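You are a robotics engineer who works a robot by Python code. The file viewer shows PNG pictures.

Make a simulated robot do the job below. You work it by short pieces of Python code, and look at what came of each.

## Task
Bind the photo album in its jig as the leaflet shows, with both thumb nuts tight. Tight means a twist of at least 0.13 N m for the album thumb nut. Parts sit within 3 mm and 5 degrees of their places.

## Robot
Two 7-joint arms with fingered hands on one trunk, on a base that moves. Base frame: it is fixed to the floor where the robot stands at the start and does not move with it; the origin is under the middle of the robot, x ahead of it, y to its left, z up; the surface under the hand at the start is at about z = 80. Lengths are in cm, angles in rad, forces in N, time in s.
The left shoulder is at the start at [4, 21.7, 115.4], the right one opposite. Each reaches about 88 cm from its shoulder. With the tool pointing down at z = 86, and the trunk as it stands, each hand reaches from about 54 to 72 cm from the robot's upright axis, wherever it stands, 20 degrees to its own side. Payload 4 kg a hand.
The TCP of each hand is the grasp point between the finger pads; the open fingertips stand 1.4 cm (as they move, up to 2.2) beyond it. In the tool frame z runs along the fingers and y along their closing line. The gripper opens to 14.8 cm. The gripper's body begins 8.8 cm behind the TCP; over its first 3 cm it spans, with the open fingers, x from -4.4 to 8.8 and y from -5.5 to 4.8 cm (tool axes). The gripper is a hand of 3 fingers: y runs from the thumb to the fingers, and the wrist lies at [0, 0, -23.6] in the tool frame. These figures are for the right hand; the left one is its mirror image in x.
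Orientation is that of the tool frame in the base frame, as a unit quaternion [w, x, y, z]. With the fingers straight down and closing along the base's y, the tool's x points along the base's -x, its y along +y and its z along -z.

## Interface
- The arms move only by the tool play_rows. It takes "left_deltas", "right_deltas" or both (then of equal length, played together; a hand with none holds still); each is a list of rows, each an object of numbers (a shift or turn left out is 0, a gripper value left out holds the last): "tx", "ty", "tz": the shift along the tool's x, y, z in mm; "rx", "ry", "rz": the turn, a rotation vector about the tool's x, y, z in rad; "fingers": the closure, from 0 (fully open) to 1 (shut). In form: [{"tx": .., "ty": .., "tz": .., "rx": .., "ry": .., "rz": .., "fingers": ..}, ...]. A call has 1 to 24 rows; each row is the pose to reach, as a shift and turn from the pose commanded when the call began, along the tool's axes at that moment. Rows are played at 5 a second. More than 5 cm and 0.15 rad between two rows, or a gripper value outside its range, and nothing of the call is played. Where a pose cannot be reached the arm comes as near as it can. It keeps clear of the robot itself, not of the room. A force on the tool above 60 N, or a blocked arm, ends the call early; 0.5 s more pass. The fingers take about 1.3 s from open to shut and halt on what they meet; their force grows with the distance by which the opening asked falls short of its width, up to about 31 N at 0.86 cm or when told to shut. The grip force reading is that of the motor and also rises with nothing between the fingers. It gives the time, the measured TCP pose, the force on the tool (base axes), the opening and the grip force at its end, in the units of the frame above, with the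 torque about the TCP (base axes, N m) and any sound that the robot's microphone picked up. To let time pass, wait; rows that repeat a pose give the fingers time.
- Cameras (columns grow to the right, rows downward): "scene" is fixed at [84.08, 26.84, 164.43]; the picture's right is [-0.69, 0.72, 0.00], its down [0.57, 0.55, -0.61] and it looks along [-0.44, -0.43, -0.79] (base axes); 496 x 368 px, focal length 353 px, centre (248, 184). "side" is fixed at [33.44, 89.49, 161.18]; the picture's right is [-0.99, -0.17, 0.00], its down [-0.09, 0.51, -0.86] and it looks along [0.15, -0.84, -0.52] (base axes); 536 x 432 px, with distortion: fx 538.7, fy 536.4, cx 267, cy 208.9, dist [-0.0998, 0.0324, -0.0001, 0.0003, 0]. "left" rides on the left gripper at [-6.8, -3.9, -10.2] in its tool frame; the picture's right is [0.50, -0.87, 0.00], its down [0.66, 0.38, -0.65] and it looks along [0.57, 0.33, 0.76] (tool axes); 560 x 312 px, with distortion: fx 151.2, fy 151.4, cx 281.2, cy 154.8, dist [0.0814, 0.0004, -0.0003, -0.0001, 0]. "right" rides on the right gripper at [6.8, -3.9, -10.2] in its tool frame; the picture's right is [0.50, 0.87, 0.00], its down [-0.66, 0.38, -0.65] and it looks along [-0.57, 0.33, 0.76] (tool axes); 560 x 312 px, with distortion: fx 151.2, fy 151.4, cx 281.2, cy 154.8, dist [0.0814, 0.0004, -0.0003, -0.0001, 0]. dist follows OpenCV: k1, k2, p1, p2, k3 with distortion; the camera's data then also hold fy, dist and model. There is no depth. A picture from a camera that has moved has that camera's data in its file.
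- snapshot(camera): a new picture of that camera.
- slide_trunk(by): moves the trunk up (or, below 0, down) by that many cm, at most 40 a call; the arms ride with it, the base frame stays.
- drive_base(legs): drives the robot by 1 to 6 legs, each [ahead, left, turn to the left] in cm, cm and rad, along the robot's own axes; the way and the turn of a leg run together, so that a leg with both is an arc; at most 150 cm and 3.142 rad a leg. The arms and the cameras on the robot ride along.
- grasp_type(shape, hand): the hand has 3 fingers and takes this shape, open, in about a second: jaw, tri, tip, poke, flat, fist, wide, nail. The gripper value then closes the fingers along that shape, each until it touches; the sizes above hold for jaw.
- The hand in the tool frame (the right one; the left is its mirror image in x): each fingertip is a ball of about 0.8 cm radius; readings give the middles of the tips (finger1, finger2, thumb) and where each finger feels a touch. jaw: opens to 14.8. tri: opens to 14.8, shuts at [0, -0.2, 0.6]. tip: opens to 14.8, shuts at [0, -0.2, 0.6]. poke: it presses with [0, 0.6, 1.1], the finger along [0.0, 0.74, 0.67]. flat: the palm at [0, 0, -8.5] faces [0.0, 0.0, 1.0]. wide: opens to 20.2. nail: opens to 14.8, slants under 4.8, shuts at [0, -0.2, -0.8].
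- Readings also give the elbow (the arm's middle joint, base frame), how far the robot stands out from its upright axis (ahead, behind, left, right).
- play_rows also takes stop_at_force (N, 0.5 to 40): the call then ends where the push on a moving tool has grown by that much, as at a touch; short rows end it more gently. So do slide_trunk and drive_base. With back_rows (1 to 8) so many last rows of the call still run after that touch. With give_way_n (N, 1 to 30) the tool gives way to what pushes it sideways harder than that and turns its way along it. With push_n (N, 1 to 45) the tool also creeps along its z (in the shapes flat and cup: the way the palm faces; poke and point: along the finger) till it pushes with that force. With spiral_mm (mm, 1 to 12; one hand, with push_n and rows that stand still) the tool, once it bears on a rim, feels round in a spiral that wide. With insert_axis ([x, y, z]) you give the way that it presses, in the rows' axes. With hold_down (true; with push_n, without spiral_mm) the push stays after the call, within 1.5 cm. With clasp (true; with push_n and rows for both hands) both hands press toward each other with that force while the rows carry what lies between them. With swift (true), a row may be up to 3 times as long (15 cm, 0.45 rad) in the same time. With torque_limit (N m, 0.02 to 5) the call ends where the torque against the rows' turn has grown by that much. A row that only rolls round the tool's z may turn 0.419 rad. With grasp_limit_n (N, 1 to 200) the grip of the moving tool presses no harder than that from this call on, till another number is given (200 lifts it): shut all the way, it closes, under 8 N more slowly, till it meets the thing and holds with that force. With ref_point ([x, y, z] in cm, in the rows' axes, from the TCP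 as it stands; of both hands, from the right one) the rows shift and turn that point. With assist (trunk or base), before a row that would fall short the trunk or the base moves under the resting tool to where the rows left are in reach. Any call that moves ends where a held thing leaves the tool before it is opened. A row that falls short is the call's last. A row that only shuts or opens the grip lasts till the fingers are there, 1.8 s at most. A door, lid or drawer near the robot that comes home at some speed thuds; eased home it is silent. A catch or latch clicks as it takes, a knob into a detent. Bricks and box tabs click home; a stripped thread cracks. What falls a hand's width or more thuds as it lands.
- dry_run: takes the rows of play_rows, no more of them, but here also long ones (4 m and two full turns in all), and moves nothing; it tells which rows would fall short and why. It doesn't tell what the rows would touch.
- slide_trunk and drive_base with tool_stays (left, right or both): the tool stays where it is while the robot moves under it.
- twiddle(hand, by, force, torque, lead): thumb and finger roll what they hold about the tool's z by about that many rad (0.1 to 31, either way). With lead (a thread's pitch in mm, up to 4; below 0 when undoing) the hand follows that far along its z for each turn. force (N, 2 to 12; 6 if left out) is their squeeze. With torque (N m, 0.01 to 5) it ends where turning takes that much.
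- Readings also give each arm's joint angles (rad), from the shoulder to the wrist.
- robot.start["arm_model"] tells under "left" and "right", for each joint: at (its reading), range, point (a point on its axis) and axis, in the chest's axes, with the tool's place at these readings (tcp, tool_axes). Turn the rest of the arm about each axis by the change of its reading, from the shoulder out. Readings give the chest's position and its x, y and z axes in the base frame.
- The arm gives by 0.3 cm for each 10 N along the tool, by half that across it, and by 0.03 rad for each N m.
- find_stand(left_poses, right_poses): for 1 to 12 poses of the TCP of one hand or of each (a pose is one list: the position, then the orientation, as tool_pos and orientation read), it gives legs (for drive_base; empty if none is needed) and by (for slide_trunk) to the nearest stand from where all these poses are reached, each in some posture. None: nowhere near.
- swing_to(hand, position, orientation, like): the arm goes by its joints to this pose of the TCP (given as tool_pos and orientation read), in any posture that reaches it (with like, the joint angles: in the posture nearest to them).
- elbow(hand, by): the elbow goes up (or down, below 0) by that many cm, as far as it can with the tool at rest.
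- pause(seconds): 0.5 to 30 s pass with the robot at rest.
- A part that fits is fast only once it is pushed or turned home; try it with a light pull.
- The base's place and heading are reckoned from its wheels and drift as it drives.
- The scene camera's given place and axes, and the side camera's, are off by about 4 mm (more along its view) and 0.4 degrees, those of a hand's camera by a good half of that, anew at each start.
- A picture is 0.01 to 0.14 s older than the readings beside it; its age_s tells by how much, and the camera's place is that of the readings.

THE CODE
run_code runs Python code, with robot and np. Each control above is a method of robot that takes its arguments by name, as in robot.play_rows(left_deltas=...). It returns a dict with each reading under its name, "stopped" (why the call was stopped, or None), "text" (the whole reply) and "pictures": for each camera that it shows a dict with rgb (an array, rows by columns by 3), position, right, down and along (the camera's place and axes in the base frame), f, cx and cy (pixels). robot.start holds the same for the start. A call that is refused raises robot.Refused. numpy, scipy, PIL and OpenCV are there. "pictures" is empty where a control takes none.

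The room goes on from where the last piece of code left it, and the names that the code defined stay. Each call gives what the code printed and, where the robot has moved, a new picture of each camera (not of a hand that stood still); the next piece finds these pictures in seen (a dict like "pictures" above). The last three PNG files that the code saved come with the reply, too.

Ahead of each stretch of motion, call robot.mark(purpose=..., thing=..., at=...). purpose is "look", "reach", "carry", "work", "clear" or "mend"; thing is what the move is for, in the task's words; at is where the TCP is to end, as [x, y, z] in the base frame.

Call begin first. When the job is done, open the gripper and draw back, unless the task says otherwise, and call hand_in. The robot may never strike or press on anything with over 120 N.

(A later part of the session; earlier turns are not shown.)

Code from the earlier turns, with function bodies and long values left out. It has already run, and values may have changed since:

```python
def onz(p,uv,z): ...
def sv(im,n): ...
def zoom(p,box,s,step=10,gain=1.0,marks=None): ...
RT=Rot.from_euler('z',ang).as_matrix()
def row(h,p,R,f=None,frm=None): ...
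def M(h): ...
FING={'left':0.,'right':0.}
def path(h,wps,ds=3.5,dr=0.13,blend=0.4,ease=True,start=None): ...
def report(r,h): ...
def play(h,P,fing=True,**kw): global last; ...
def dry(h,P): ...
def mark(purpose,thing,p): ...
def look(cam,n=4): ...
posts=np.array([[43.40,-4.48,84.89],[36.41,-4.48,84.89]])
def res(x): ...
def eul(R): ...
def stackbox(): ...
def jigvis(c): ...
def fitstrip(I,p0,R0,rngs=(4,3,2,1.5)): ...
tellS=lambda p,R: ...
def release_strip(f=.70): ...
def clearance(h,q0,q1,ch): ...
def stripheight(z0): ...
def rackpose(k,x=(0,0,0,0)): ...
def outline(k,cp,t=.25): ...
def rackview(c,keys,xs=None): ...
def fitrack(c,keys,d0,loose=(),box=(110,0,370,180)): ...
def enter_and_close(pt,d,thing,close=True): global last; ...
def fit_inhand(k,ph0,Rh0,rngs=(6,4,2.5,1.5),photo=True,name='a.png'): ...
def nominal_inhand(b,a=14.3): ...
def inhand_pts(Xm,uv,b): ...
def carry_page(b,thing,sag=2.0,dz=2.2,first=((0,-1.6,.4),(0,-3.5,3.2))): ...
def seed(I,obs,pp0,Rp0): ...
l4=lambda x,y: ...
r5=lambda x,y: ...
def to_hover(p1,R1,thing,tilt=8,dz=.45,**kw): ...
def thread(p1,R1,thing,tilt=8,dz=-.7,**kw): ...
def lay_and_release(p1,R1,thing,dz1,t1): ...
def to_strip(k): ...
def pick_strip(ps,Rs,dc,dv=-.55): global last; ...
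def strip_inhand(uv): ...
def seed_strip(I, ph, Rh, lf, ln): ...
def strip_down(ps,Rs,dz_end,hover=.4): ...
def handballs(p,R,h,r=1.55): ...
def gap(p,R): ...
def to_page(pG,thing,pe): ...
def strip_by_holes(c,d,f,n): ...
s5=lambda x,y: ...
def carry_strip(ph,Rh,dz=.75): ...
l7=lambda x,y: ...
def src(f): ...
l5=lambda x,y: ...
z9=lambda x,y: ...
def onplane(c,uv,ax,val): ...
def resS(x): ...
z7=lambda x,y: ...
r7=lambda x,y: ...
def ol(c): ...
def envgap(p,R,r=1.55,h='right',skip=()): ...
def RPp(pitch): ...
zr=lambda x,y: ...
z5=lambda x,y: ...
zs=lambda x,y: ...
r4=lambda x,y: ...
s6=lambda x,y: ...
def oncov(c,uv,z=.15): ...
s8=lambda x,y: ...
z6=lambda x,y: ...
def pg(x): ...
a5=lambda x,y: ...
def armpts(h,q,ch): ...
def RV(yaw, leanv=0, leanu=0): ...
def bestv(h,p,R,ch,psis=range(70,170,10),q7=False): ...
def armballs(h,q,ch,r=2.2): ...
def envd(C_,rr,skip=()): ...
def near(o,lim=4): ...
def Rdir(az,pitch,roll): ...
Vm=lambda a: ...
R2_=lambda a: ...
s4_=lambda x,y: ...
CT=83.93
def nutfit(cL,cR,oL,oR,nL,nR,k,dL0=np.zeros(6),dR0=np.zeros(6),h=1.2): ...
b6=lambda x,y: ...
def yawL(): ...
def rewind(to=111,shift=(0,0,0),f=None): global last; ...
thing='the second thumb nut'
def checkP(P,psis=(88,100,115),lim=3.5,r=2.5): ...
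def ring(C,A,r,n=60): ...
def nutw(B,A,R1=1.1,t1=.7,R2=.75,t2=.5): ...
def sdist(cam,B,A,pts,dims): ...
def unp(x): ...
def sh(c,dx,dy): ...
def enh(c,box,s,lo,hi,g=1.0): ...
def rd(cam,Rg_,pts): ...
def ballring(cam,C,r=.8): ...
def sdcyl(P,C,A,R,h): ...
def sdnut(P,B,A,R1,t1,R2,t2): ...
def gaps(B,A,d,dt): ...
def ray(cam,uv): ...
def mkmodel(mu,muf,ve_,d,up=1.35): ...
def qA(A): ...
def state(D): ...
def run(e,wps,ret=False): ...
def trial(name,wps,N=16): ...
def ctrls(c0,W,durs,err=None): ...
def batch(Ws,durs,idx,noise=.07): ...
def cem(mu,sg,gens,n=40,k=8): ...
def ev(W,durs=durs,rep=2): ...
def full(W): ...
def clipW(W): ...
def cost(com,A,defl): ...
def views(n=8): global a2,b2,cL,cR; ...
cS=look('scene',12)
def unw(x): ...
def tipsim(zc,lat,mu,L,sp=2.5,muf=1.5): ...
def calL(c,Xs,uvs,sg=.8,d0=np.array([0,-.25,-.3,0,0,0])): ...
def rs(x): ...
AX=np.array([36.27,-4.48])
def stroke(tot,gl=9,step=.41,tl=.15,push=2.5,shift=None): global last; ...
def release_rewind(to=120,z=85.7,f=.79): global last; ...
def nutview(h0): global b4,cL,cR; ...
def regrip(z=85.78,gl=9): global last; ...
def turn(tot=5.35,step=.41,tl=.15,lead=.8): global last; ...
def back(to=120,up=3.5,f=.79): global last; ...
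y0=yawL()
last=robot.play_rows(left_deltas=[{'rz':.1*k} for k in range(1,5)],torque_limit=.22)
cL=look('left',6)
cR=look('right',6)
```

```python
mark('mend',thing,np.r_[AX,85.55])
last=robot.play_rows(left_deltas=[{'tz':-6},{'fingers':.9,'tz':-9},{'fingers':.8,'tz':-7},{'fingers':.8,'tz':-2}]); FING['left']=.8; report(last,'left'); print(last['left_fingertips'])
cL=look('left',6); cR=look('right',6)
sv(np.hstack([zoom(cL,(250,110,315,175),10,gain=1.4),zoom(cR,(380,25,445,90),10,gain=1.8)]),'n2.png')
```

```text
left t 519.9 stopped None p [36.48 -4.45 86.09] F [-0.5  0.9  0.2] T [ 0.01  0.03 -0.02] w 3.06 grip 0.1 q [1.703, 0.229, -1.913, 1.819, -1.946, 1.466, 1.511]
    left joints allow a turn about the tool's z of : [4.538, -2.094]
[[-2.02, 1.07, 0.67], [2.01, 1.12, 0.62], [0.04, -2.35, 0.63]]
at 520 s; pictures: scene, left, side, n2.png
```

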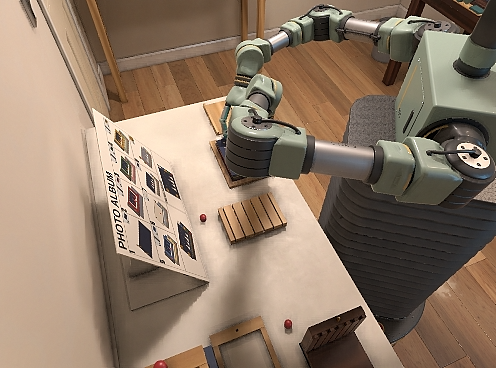

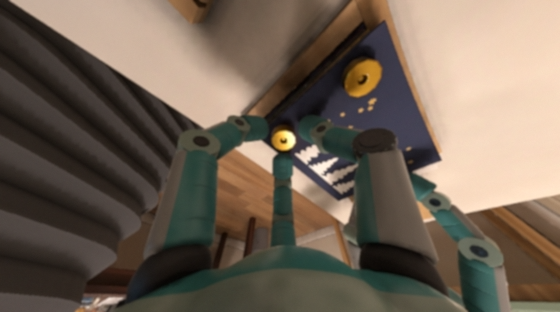

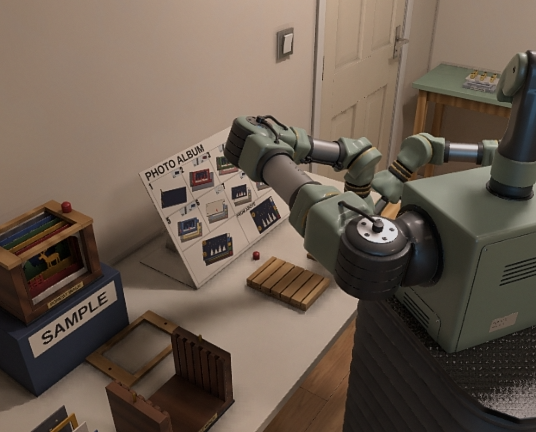

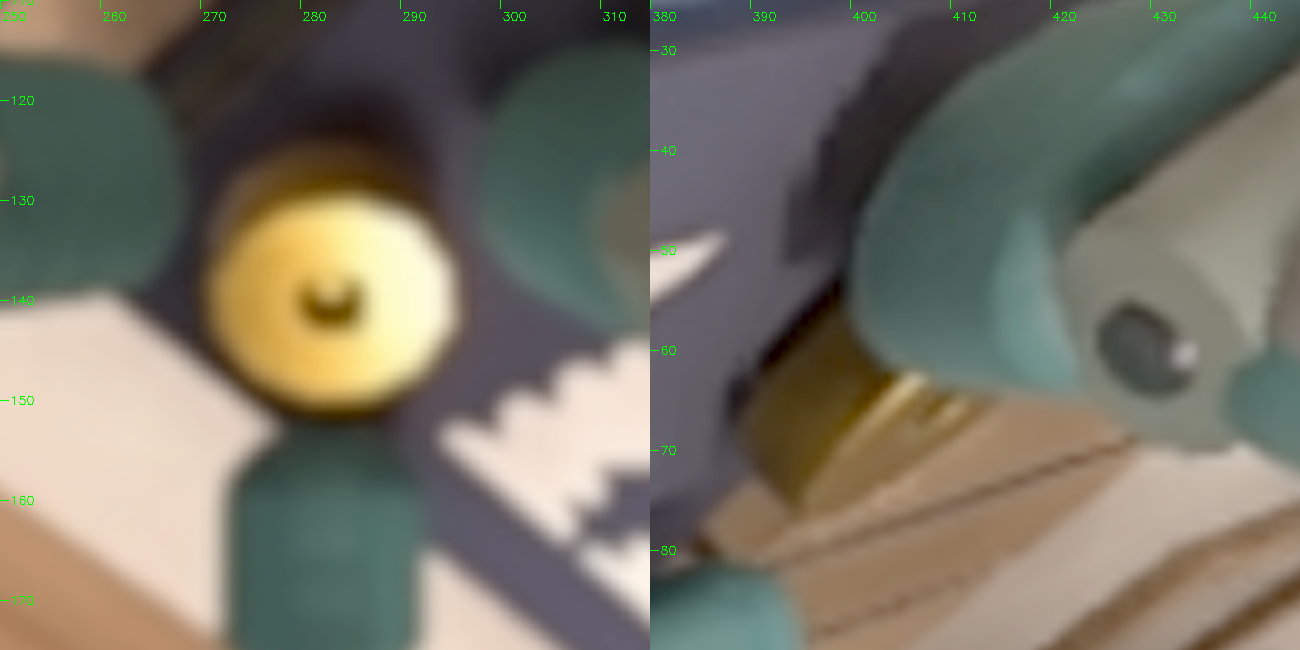

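```python
p0,R0=M('left'); mark('work',thing,np.r_[AX,85.5])
play('left',[(p0+[-.05,0,-.3],R0,None)],fing=False)
last=robot.play_rows(left_deltas=[{}]*4,push_n=3); report(last,'left')
last=robot.play_rows(left_deltas=[{'fingers':1.0}],grasp_limit_n=14); FING['left']=1.0; report(last,'left'); print(last['left_fingertips']); y0=yawL()
if last['left_width']>1.55:
    last=robot.play_rows(left_deltas=[{'rz':.1*k} for k in range(1,4)],torque_limit=.22); report(last,'left'); print('turned',y0-yawL(),last['left_fingertips'])
cL=look('left',6); cR=look('right',6)
sv(np.hstack([zoom(cL,(250,110,315,175),10,gain=1.4),zoom(cR,(380,25,445,90),10,gain=1.8)]),'n2.png')
```

```text
left t 520.4 stopped None p [36.26 -4.41 85.91] F [-0.1  0.2 -0.6] T [-0.04  0.    0.03] w 3.05 grip 0.1 q [1.698, 0.227, -1.916, 1.817, -1.951, 1.463, 1.515]
    left joints allow a turn about the tool's z of : [4.538, -2.094]
   err [-0.17  0.04  0.12] [ 0.16  0.02 -0.1 ]
left t 521.8 stopped None p [36.21 -4.4  85.69] F [-0.1  0.2  4.6] T [-0.07 -0.04  0.01] w 3.06 grip 0.0 q [1.693, 0.227, -1.918, 1.817, -1.957, 1.459, 1.518]
    left_mean force : [0.39, -0.14, 1.49]
    left_touch : [None, [1.78, 1.23, 1.49], [-0.18, -2.57, 1.46]]
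    right_mean force : [-0.27, -0.19, -0.07]
    left joints allow a turn about the tool's z of : [4.538, -2.094]
left t 522.7 stopped None p [36.29 -4.48 85.82] F [ 3.3 -0.2  6.8] T [-0.03 -0.18 -0.02] w 1.37 grip 10.9 q [1.696, 0.227, -1.918, 1.817, -1.958, 1.459, 1.518]
    left_mean force : [1.19, -1.36, 5.56]
    left_touch : [[-0.95, 0.69, 1.0], [0.85, 0.67, 0.75], [-0.1, -1.69, 1.33]]
    right_mean force : [-0.11, -0.1, 0.02]
    left joints allow a turn about the tool's z of : [4.538, -2.094]
[[-1.39, 0.77, 0.74], [1.51, 0.93, 0.7], [0.06, -1.78, 0.7]]
at 523 s; pictures: scene, left, side, n2.png
```

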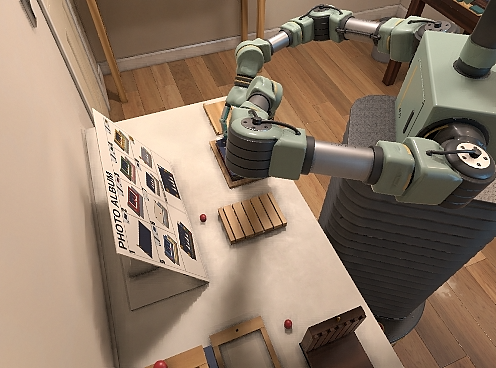

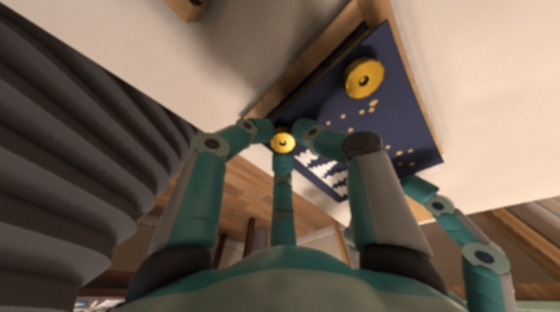

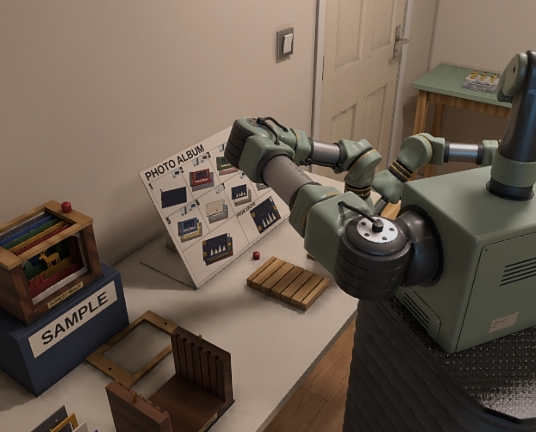

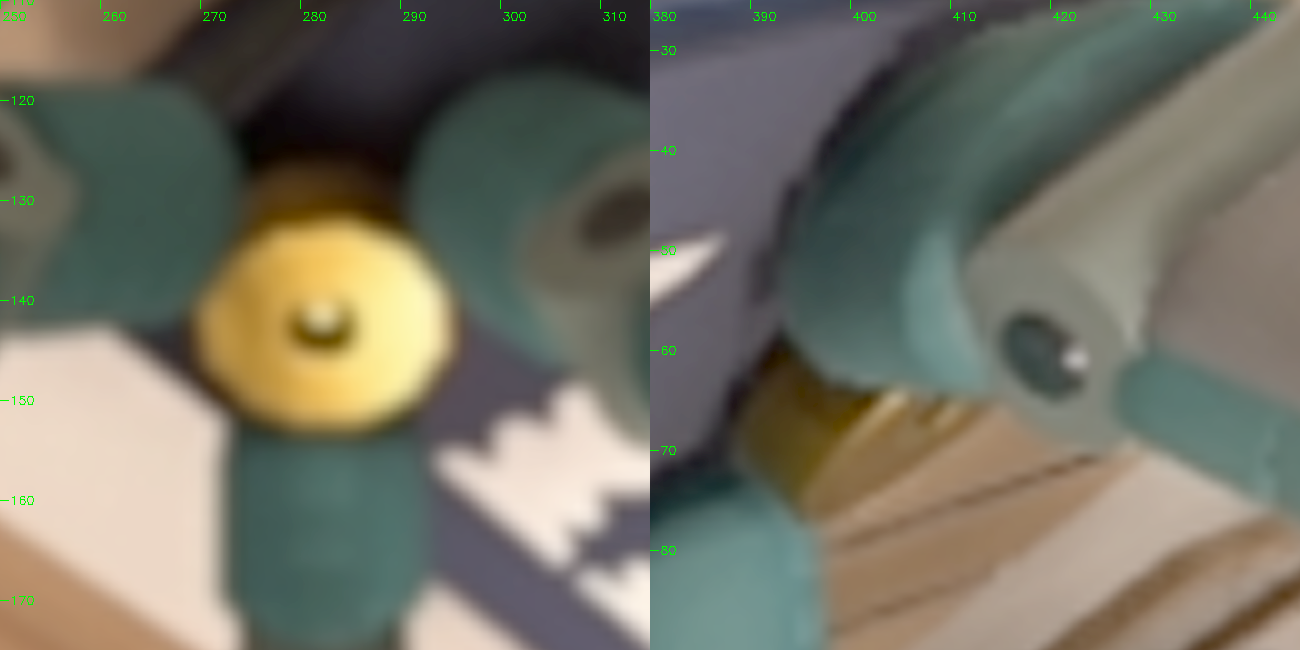

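```python
y0=yawL()
last=robot.play_rows(left_deltas=[{'tz':-1.5},{'tz':-1.5,'rz':.08},{'tz':-1.5,'rz':.16},{'tz':-1.5,'rz':.24},{'tz':-1.5,'rz':.3}],torque_limit=.24); report(last,'left'); print('turned',y0-yawL(),last['left_fingertips'])
cL=look('left',6); cR=look('right',6)
sv(np.hstack([zoom(cL,(250,110,315,175),10,gain=1.4),zoom(cR,(380,25,445,90),10,gain=1.8)]),'n2.png')
```

```text
left t 524.3 stopped None p [36.27 -4.43 85.71] F [-0.   0.1  0.9] T [-0.01  0.02  0.14] w 1.82 grip 13.9 q [1.714, 0.218, -1.946, 1.817, -1.932, 1.426, 1.234]
    left_touch : [[-0.76, 0.6, 0.48], [1.0, 0.52, 0.51], [0.07, -0.96, 0.52]]
    left joints allow a turn about the tool's z of : [4.189, -2.269]
turned 17.037932111126 [[-1.18, 0.98, 0.44], [1.55, 0.43, 0.46], [0.05, -1.56, 0.56]]
at 524 s; pictures: scene, left, side, n2.png
```

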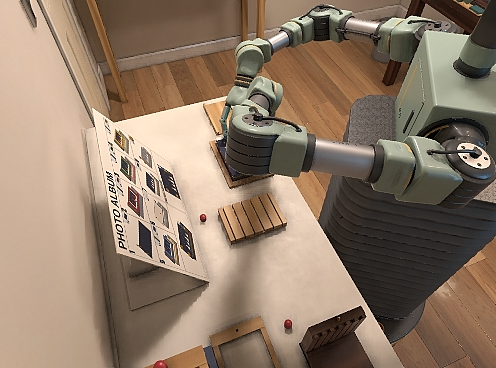

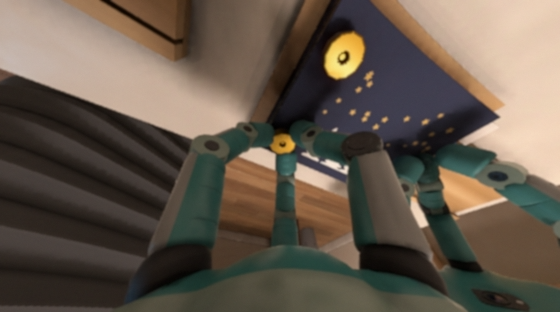

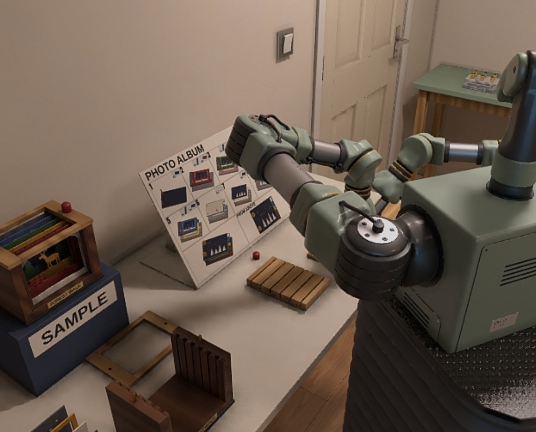

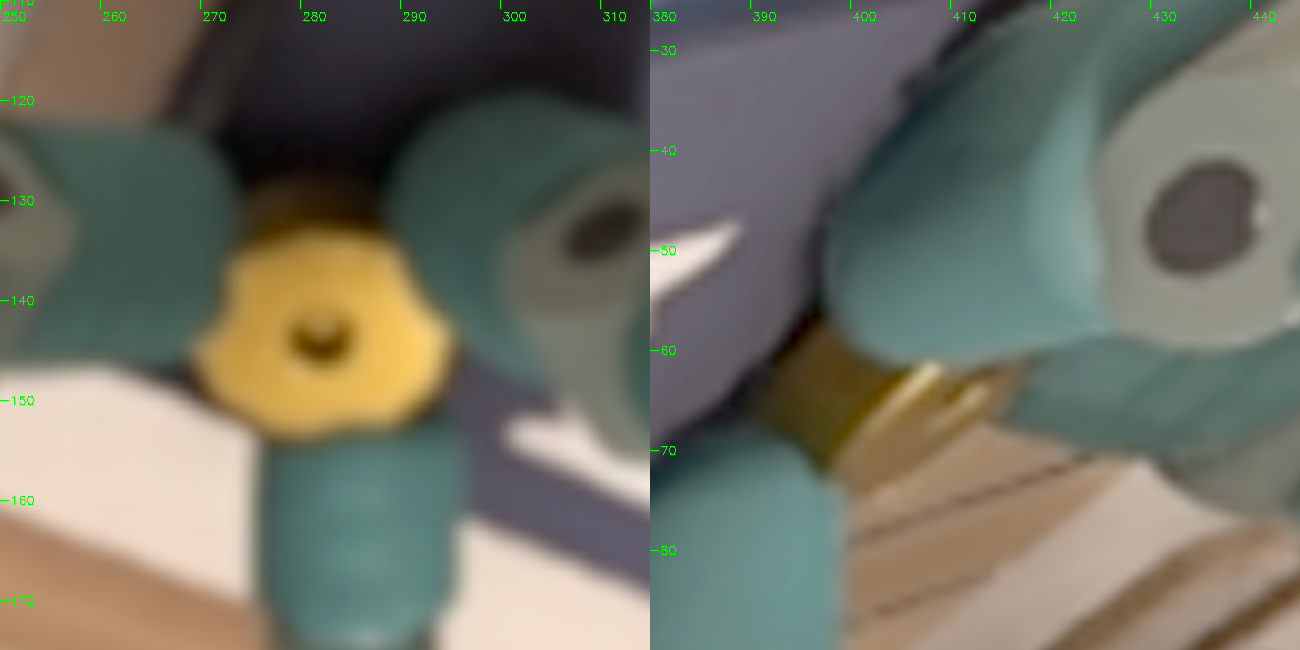

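```python
y0=yawL()
last=robot.play_rows(left_deltas=[{'rz':.08},{'rz':.16},{'rz':.24}],torque_limit=.12); report(last,'left'); print('turned',y0-yawL(),last['left_fingertips'])
cL=look('left',6); cR=look('right',6)
sv(np.hstack([zoom(cL,(250,110,315,175),10,gain=1.4),zoom(cR,(380,25,445,90),10,gain=1.8)]),'n2.png')
```

```text
left t 525.5 stopped None p [36.26 -4.3  85.6 ] F [0.8 1.9 0.7] T [-0.06 -0.02  0.3 ] w 1.83 grip 14.2 q [1.728, 0.211, -1.965, 1.817, -1.913, 1.403, 1.007]
    left_touch : [[-0.76, 0.58, 0.52], [0.7, 0.68, 0.47], [0.07, -1.21, 0.63]]
    left joints allow a turn about the tool's z of : [4.014, -2.618]
turned 13.483523252016923 [[-1.13, 0.95, 0.5], [1.07, 1.01, 0.53], [-0.05, -1.53, 0.45]]
at 526 s; pictures: scene, left, side, n2.png
```

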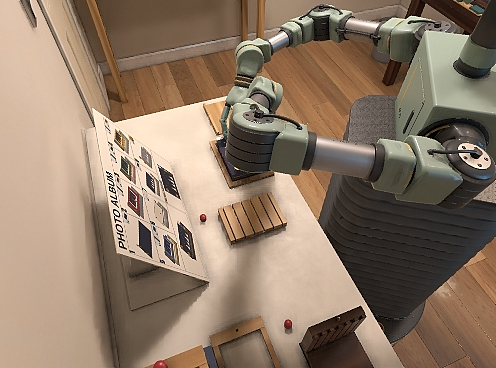

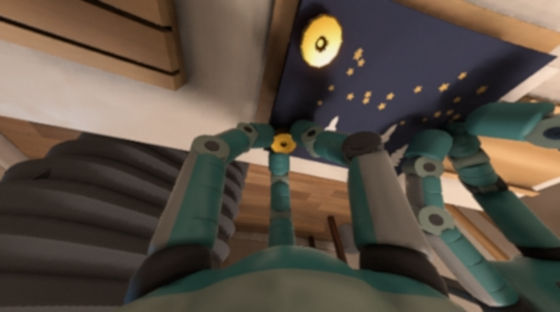

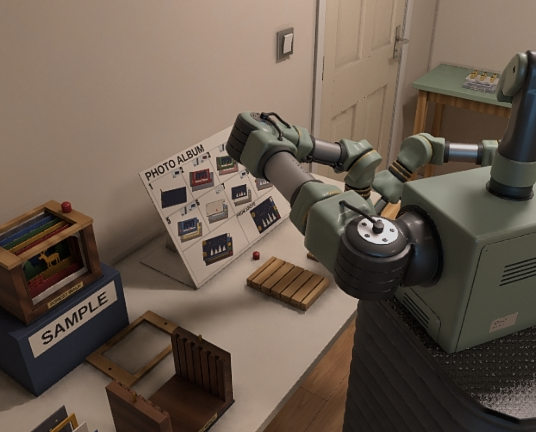

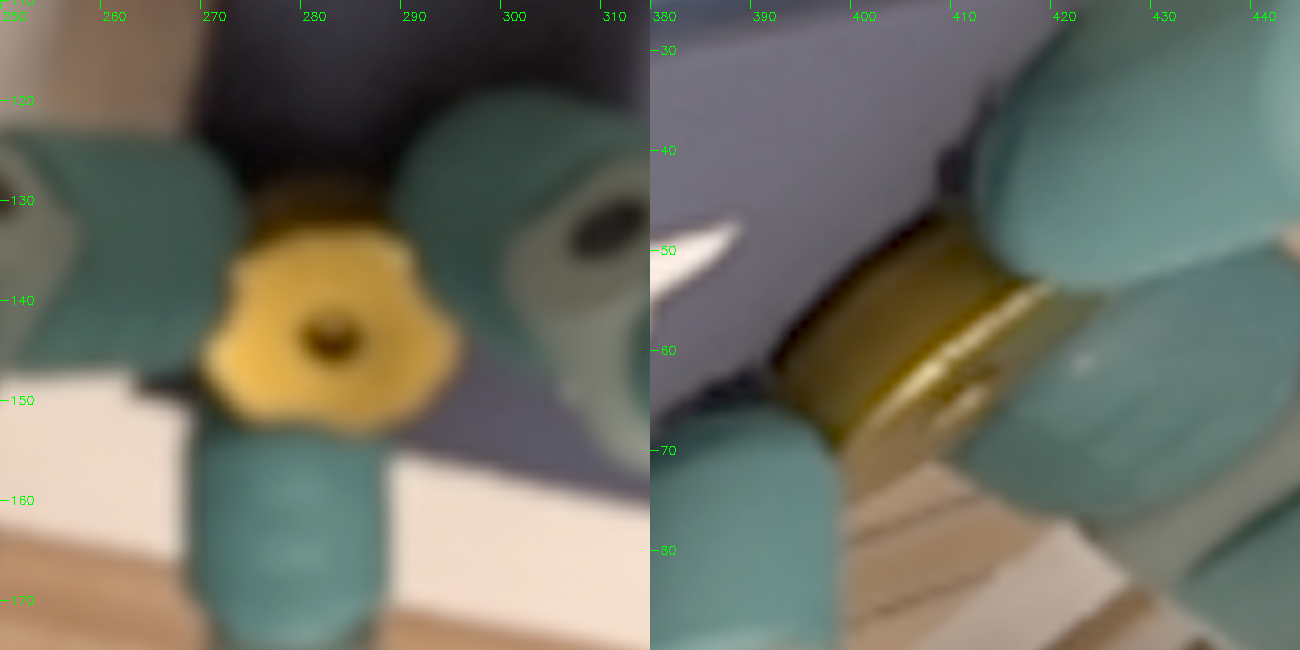

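```python
for i in range(2):
    last=robot.pause(seconds=.5); report(last,'left'); print(last['left_fingertips'])
```

```text
left t 526.0 stopped None p [36.25 -4.29 85.61] F [1.1 2.7 1. ] T [-0.05 -0.04  0.2 ] w 1.82 grip 13.6 q [1.728, 0.211, -1.965, 1.819, -1.913, 1.401, 1.005]
    left_mean force : [2.07, 1.96, 0.82]
    left_touch : [[-0.8, 0.5, 0.48], [0.66, 0.75, 0.44], [0.03, -1.18, 0.69]]
    right_mean force : [-0.07, -0.22, 0.37]
[[-1.13, 0.95, 0.5], [1.21, 0.96, 0.51], [-0.05, -1.53, 0.45]]
left t 526.5 stopped None p [36.21 -4.42 85.51] F [-0.7  3.5  0.7] T [-0.02 -0.04  0.24] w 1.87 grip 14.1 q [1.73, 0.211, -1.965, 1.819, -1.911, 1.403, 1.005]
    left_mean force : [1.65, 3.09, 1.12]
    left_touch : [[-0.83, 0.46, 0.53], [0.76, 0.65, 0.46], [0.08, -1.29, 0.7]]
    right_mean force : [0.01, -0.61, -0.2]
[[-1.11, 0.89, 0.56], [1.23, 0.93, 0.56], [0.09, -1.63, 0.55]]
at 527 s; pictures: scene, side
```

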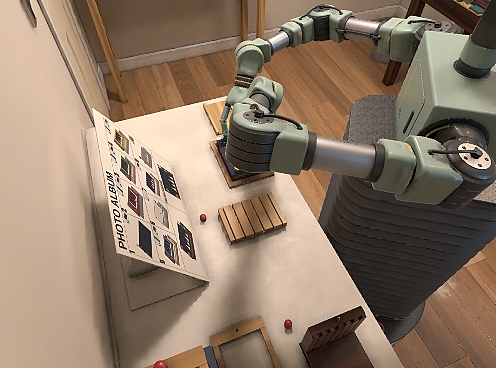

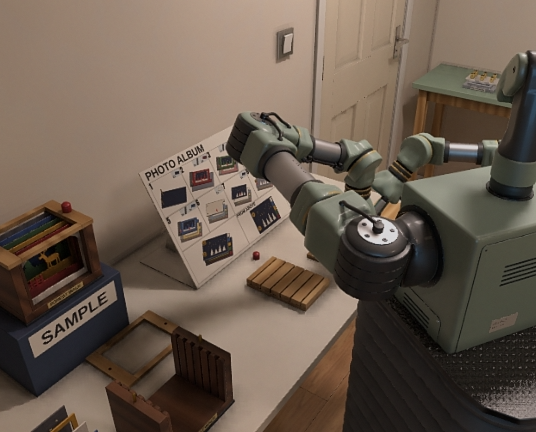

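```python
p0,R0=M('left'); AX2=AX.copy(); AX=AX2+(posts[0]-posts[1])[:2]; thing='the first thumb nut'
mark('clear','the second thumb nut',p0+[0,0,2])
last=robot.play_rows(left_deltas=[{'fingers':.9},{'fingers':.79,'tz':-2}]); FING['left']=.79; report(last,'left')
p0,R0=M('left'); tg=np.r_[AX,86.1]; mark('reach',thing,np.r_[AX,85.7])
P=path('left',[(p0+[0,0,2.6],R0,.79),(tg+[0,0,2.2],RV(25),.79),(tg,RV(27),.79)],ds=1.3,dr=.14)
play('left',P,stop_at_force=5)
cL=look('left',6); cR=look('right',6)
sv(np.hstack([zoom(cL,(250,110,315,175),10,gain=1.4),zoom(cR,(330,25,445,140),650/115,gain=1.8)[:650,:650]]),'n2.png')
```

```text
left t 527.6 stopped None p [36.24 -4.51 85.84] F [-0.5  0.9 -1.4] T [-0.01  0.03 -0.01] w 2.87 grip 0.1 q [1.733, 0.211, -1.963, 1.817, -1.908, 1.405, 0.997]
    left joints allow a turn about the tool's z of : [4.014, -2.618]
left t 532.4 stopped None p [43.24 -4.29 86.02] F [ 0.8 -0.1  0.3] T [ 0.03 -0.05  0.  ] w 3.27 grip 0.1 q [1.723, 0.284, -1.976, 1.655, -1.861, 1.426, 0.937]
    left joints allow a turn about the tool's z of : [3.84, -2.618]
   err [-0.    0.2  -0.08] [ 0.31 -0.19 -0.02]
at 533 s; pictures: scene, left, side, n2.png
```

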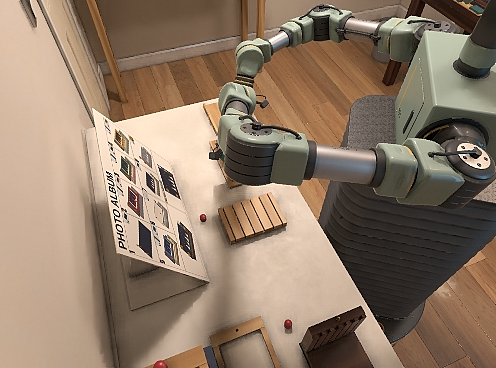

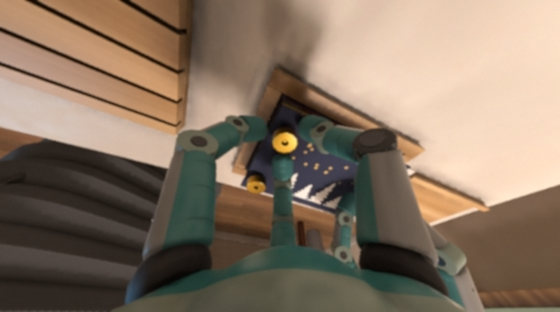

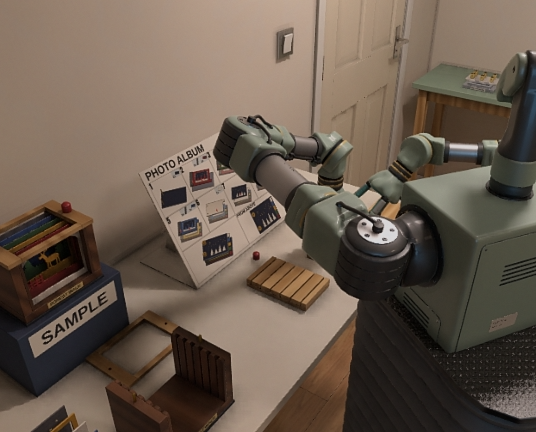

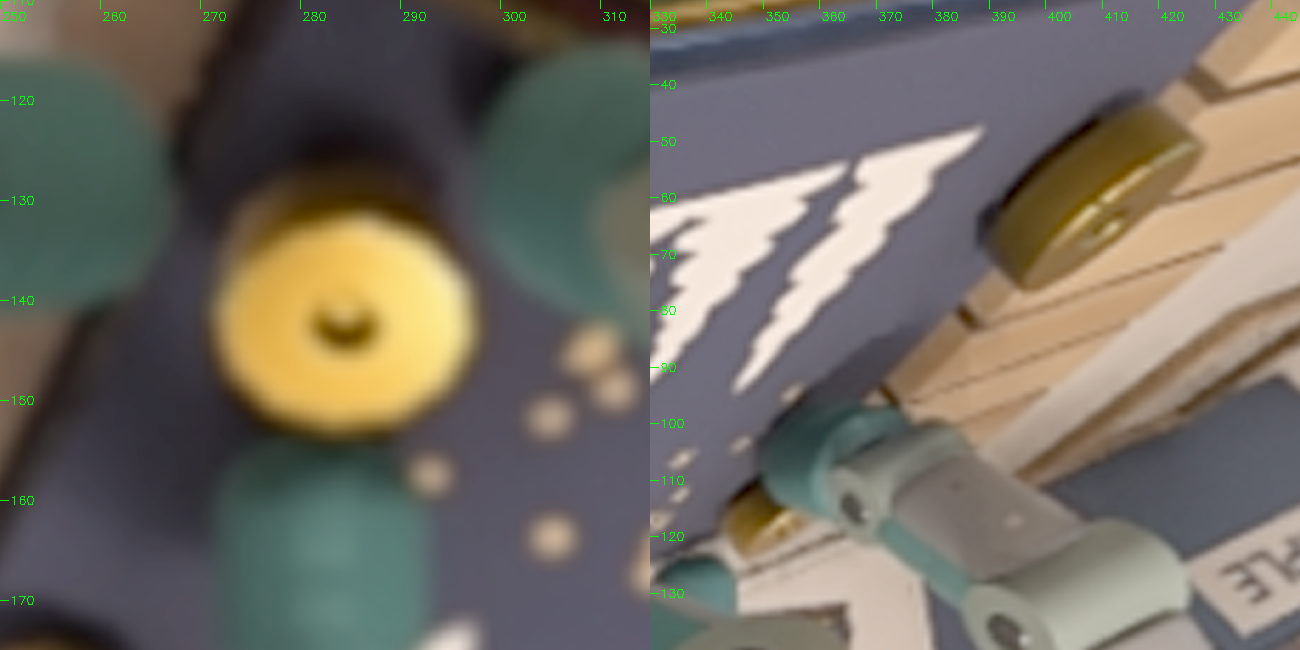

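```python
p0,R0=M('left'); mark('work',thing,np.r_[AX,85.7])
play('left',[(p0+[-.08,-.18,-.22],R0,None)],fing=False)
last=robot.play_rows(left_deltas=[{}]*3,push_n=3); report(last,'left')
last=robot.play_rows(left_deltas=[{'fingers':1.0}],grasp_limit_n=14); FING['left']=1.0; report(last,'left'); print(last['left_fingertips']); y0=yawL()
tp=np.array(last['left_fingertips']); Fz=last['left_ft_force'][2]
if np.linalg.norm(tp[:,:2],axis=1).min()>1.3:
    up=float(np.clip(Fz*.25,0,1.5))
    last=robot.play_rows(left_deltas=[{'tz':-up}]+[{'tz':-up,'rz':r_} for r_ in (.08,.16,.24,.32,.4)],torque_limit=.22); report(last,'left'); print('turned',y0-yawL(),last['left_fingertips'])
cL=look('left',6)
sv(zoom(cL,(250,110,315,175),10,gain=1.4),'n2.png')
```

```text
left t 533.2 stopped None p [43.01 -4.57 85.72] F [-0.3  0.1  1. ] T [ 0.02 -0.    0.  ] w 3.27 grip 0.0 q [1.719, 0.278, -1.974, 1.646, -1.861, 1.426, 0.939]
    left joints allow a turn about the tool's z of : [3.84, -2.618]
   err [-0.15 -0.1  -0.08] [0. 0. 0.]
left t 534.4 stopped None p [43.07 -4.58 85.62] F [-0.7  0.2  4.9] T [-0.02  0.07 -0.03] w 3.11 grip 0.0 q [1.716, 0.276, -1.974, 1.646, -1.864, 1.422, 0.941]
    left_mean force : [-0.13, 0.22, 1.9]
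    left_touch : [None, [1.86, 1.13, 1.46], [0.17, -2.51, 1.55]]
    right_mean force : [0.11, 0.13, -0.05]
    left joints allow a turn about the tool's z of : [3.84, -2.618]
left t 535.2 stopped None p [43.14 -4.61 85.55] F [-2.7 -0.5  6.9] T [-0.09  0.08  0.  ] w 1.81 grip 0.1 q [1.716, 0.278, -1.972, 1.644, -1.862, 1.419, 0.937]
    left_mean force : [-1.17, 0.29, 5.69]
    left_touch : [None, [1.15, 0.79, 1.47], [-0.06, -1.85, 1.48]]
    right_mean force : [0.23, 0.13, -0.03]
    left joints allow a turn about the tool's z of : [3.84, -2.618]
[[-1.53, 0.96, 0.64], [1.33, 0.91, 0.66], [0.02, -1.82, 0.52]]
left t 537.1 stopped None p [42.97 -4.45 85.55] F [-3.4  1.5 -0.4] T [-0.02  0.01  0.1 ] w 1.71 grip 13.8 q [1.73, 0.271, -1.998, 1.642, -1.831, 1.395, 0.55]
    left_touch : [[-0.87, 0.93, 0.5], [0.65, 0.17, 0.46], [-0.08, -0.94, 0.53]]
    left joints allow a turn about the tool's z of : [3.491, -2.967]
turned 22.64440608944783 [[-1.2, 1.19, 0.48], [1.1, 0.31, 0.6], [0.03, -1.52, 0.52]]
at 537 s; pictures: scene, left, side, n2.png
```

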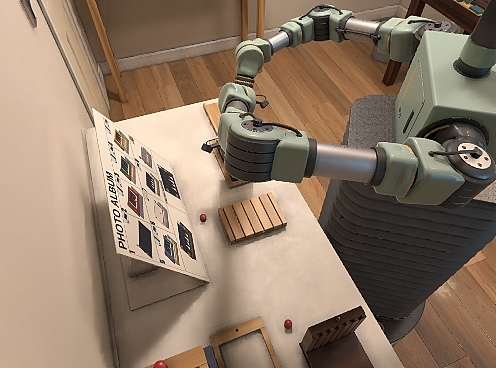

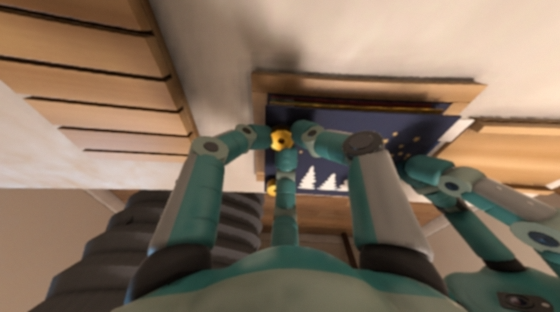

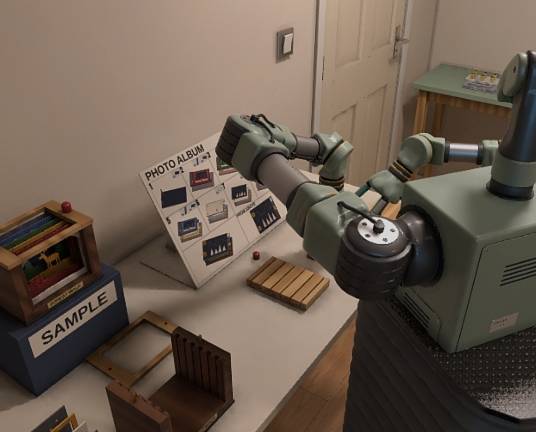

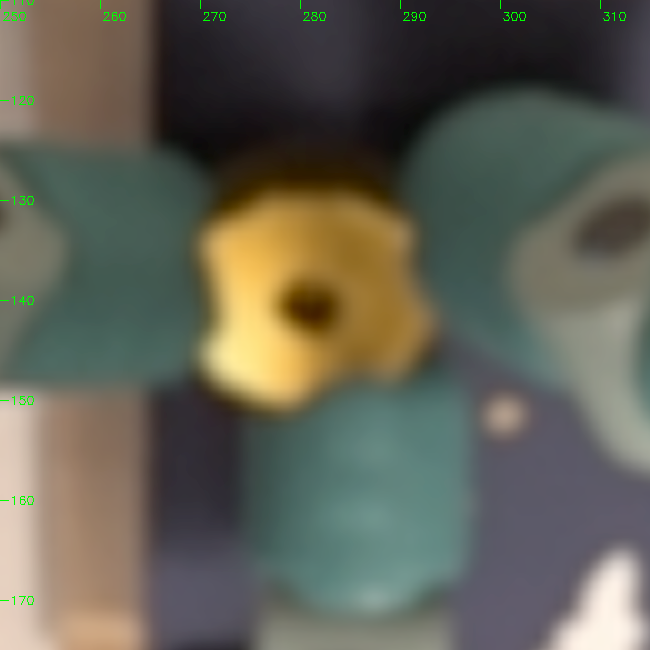

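```python
y0=yawL(); t=M('left')[1].T@np.array([.8,-.3,0]); r0=dict(tx=float(-t[0]*0),ty=float(-t[1]*0))
last=robot.play_rows(left_deltas=[{'rz':.08},{'rz':.16},{'rz':.24}],torque_limit=.13); report(last,'left'); print('turned',y0-yawL(),last['left_fingertips'])
last=robot.pause(seconds=.5); report(last,'left')
cL=look('left',6)
sv(zoom(cL,(250,110,315,175),10,gain=1.4),'n2.png')
```

```text
left t 538.4 stopped stopped in row 3 (left hand): the torque grew by the amount asked; the commanded pose is now the measured one p [42.87 -4.74 85.62] F [-3.7 -1.1  1.6] T [0.   0.   0.18] w 1.58 grip 14.5 q [1.738, 0.264, -2.009, 1.642, -1.819, 1.384, 0.367]
    left_touch : [[-1.2, 0.77, 0.65], [0.57, 0.26, 0.53], [-0.15, -0.96, 0.56]]
    left joints allow a turn about the tool's z of : [3.316, -3.142]
    stopped in row 3 (left hand) : the torque grew by the amount asked; the commanded pose is now the measured one
turned 10.66369548375391 [[-1.37, 1.02, 0.44], [0.88, 0.29, 0.5], [-0.06, -1.47, 0.48]]
left t 538.9 stopped None p [42.84 -4.73 85.61] F [-4.4 -1.6  0.6] T [0.06 0.03 0.2 ] w 1.68 grip 14.1 q [1.738, 0.264, -2.009, 1.642, -1.819, 1.384, 0.368]
    left_mean force : [-4.18, 0.96, 0.48]
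    left_touch : [[-1.2, 0.8, 0.58], [0.5, 0.28, 0.46], [-0.23, -1.05, 0.46]]
    right_mean force : [0.02, -0.06, 0.1]
at 539 s; pictures: scene, left, side, n2.png
```

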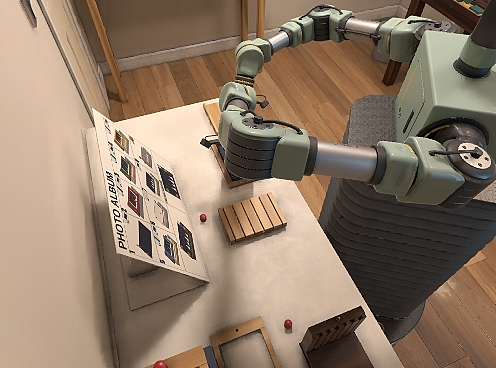

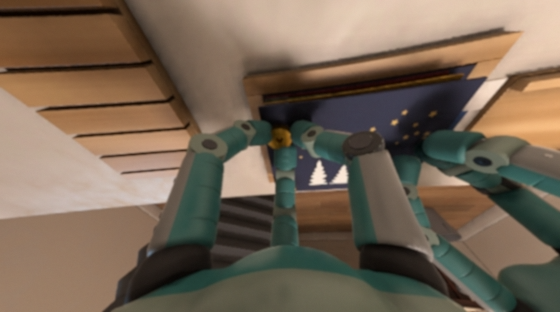

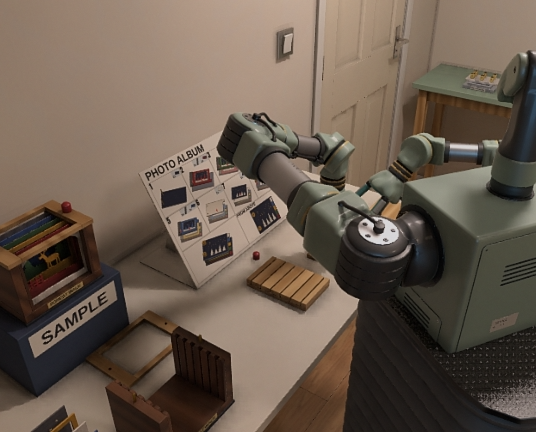

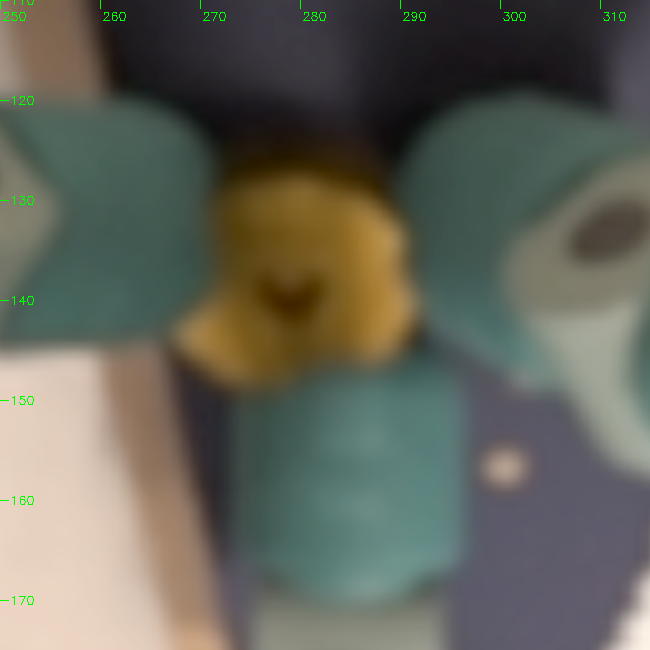

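```python
pl,Rl=M('left'); pr,Rr=M('right')
print(FING, cS['position'].round(1))
tl_=np.array([36,7,99.]); tr_=np.array([36.5,-22,97.])
PL=path('left',[(pl+[.3,.2,3.5],Rl,.7),(tl_,Rl,.45)],ds=2.2,dr=.14,start=(pl,Rl,.76))
PR=path('right',[(pr+[0,0,2.5],Rr,.9),(tr_,Rr,.45)],ds=1.7,dr=.14,start=(pr,Rr,.93))
n=max(len(PL),len(PR)); PL+=[PL[-1]]*(n-len(PL)); PR+=[PR[-1]]*(n-len(PR)); print(n)
if dry('left',PL) and dry('right',PR):
    mark('clear','the photo album',tl_)
    last=robot.play_rows(left_deltas=[{'fingers':.9},{'fingers':.76,'tz':-1.5}]); report(last,'left')
    fl=(pl+[0,0,.15],Rl); fr=M('right')
    last=robot.play_rows(left_deltas=[row('left',p,R,f,fl) for p,R,f in PL],right_deltas=[row('right',p,R,f,fr) for p,R,f in PR],grasp_limit_n=200)
    report(last,'left'); report(last,'right'); FING['left']=FING['right']=.45
cS=look('scene',10); cD=look('side',10); cL=look('left',8); cR=look('right',8)
sv(zoom(cS,(195,115,295,205),11,step=0,gain=1.2),'n2.png'); sv(np.vstack([zoom(cR,(100,0,500,190),3,step=0,gain=1.3),zoom(cL,(160,60,560,250),3,step=0,gain=1.3)]),'n3.png')
```

```text
{'left': 1.0, 'right': 0.93} [ 65.2  59.3 163.9]
11
dry: 11 every row is in reach
dry: 11 every row is in reach
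left t 540.5 stopped None p [43.12 -4.52 85.93] F [ 0.4 -0.2  0. ] T [ 0.02 -0.05 -0.01] w 3.2 grip 0.0 q [1.742, 0.265, -2.009, 1.642, -1.815, 1.389, 0.363]
    left joints allow a turn about the tool's z of : [3.316, -3.142]
left t 544.0 stopped None p [36.15  7.15 98.99] F [ 0.6  0.4 -0.5] T [-0.    0.03  0.02] w 8.03 grip 0.0 q [2.044, 0.517, -1.873, 2.194, -1.717, 1.545, 0.559]
    left joints allow a turn about the tool's z of : [3.491, -2.443]
    right joints allow a turn about the tool's z of : [1.222, -4.712]
right t 544.0 stopped None p [ 36.38 -21.87  96.95] F [ 0.8 -0.2 -0.9] T [-0.03 -0.01  0.01] w 8.06 grip 0.0 q [1.477, 0.829, -1.419, 1.649, -1.541, 1.316, 1.754]
    left joints allow a turn about the tool's z of : [3.491, -2.443]
    right joints allow a turn about the tool's z of : [1.222, -4.712]
at 544 s; pictures: scene, right, left, side, n2.png, n3.png
```

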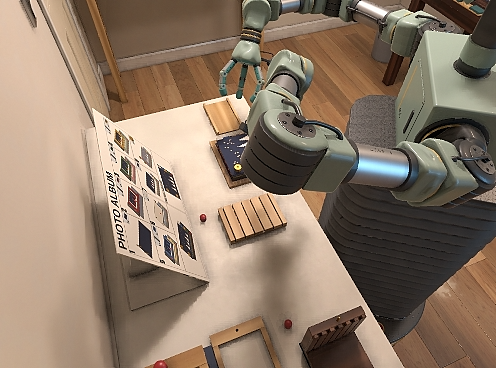

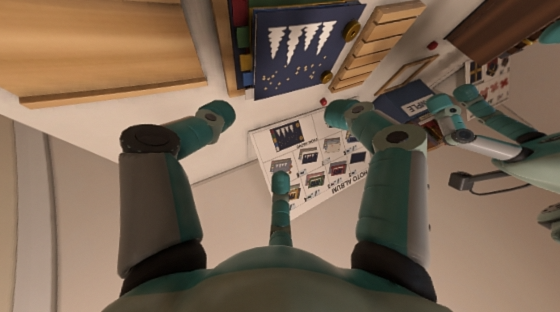

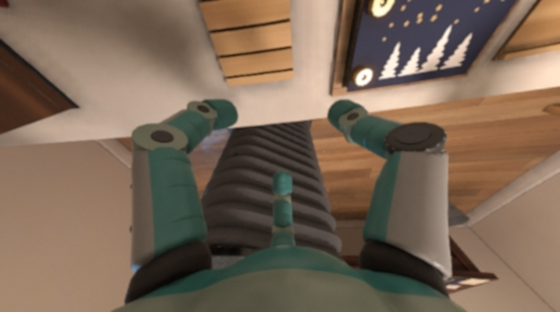

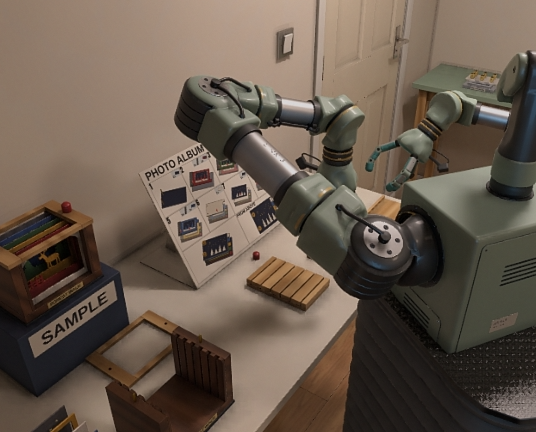

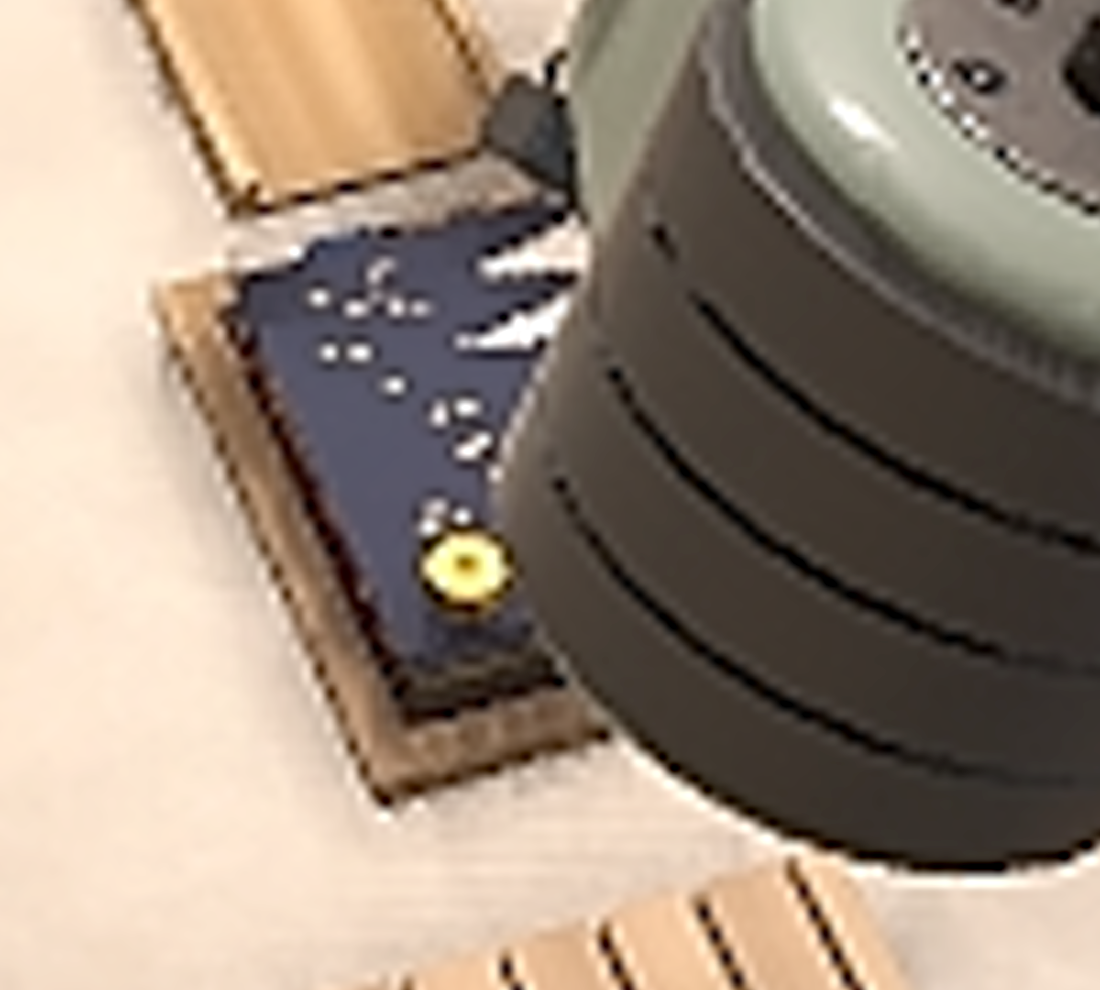

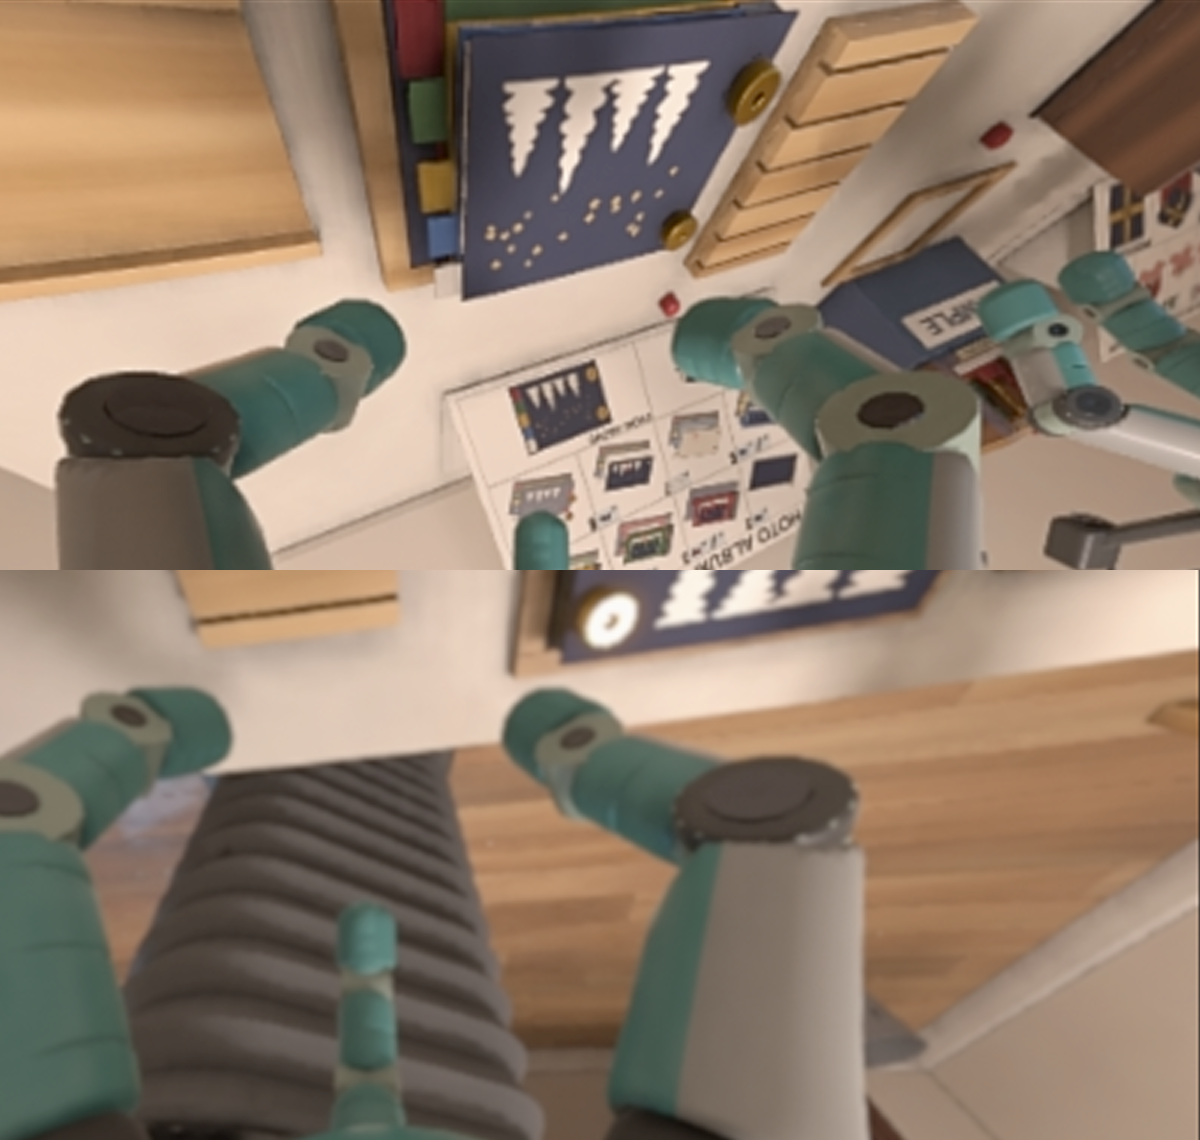

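```python
cor=[onz(cR,(100+x/3,y/3),CT) for x,y in [(461,27),(797,13),(464,298)]]
print(np.round(cor,2)); e1=cor[1]-cor[0]; e2=cor[2]-cor[0]; print(np.degrees(np.arctan2(e1[1],e1[0])).round(1),np.degrees(np.arctan2(e2[1],e2[0])).round(1),np.linalg.norm(e1).round(2),np.linalg.norm(e2).round(2))
print('nut tops',[onz(cR,(100+x/3,y/3),CT+1.2).round(2) for x,y in [(758,99),(681,233)]],posts)
s0=robot.start['pictures']['scene']['rgb']
sv(np.hstack([zoom(s0,(60,60,420,368),1.9,step=0),zoom(cS,(60,60,420,368),1.9,step=0)]),'n2.png')
sv(zoom(cR,(215,0,375,165),7,step=0,gain=1.4),'n3.png')
```

```text
[[ 33.88 -18.62  83.93]
 [ 34.2   -3.06  83.93]
 [ 45.45 -18.18  83.93]]
88.8 2.2 15.56 11.57
nut tops [array([36.44, -4.19, 85.13]), array([43.26, -4.5 , 85.13])] [[43.394 -4.496 84.89 ]
 [36.417 -4.48  84.89 ]]
at 544 s; pictures: n2.png, n3.png
```

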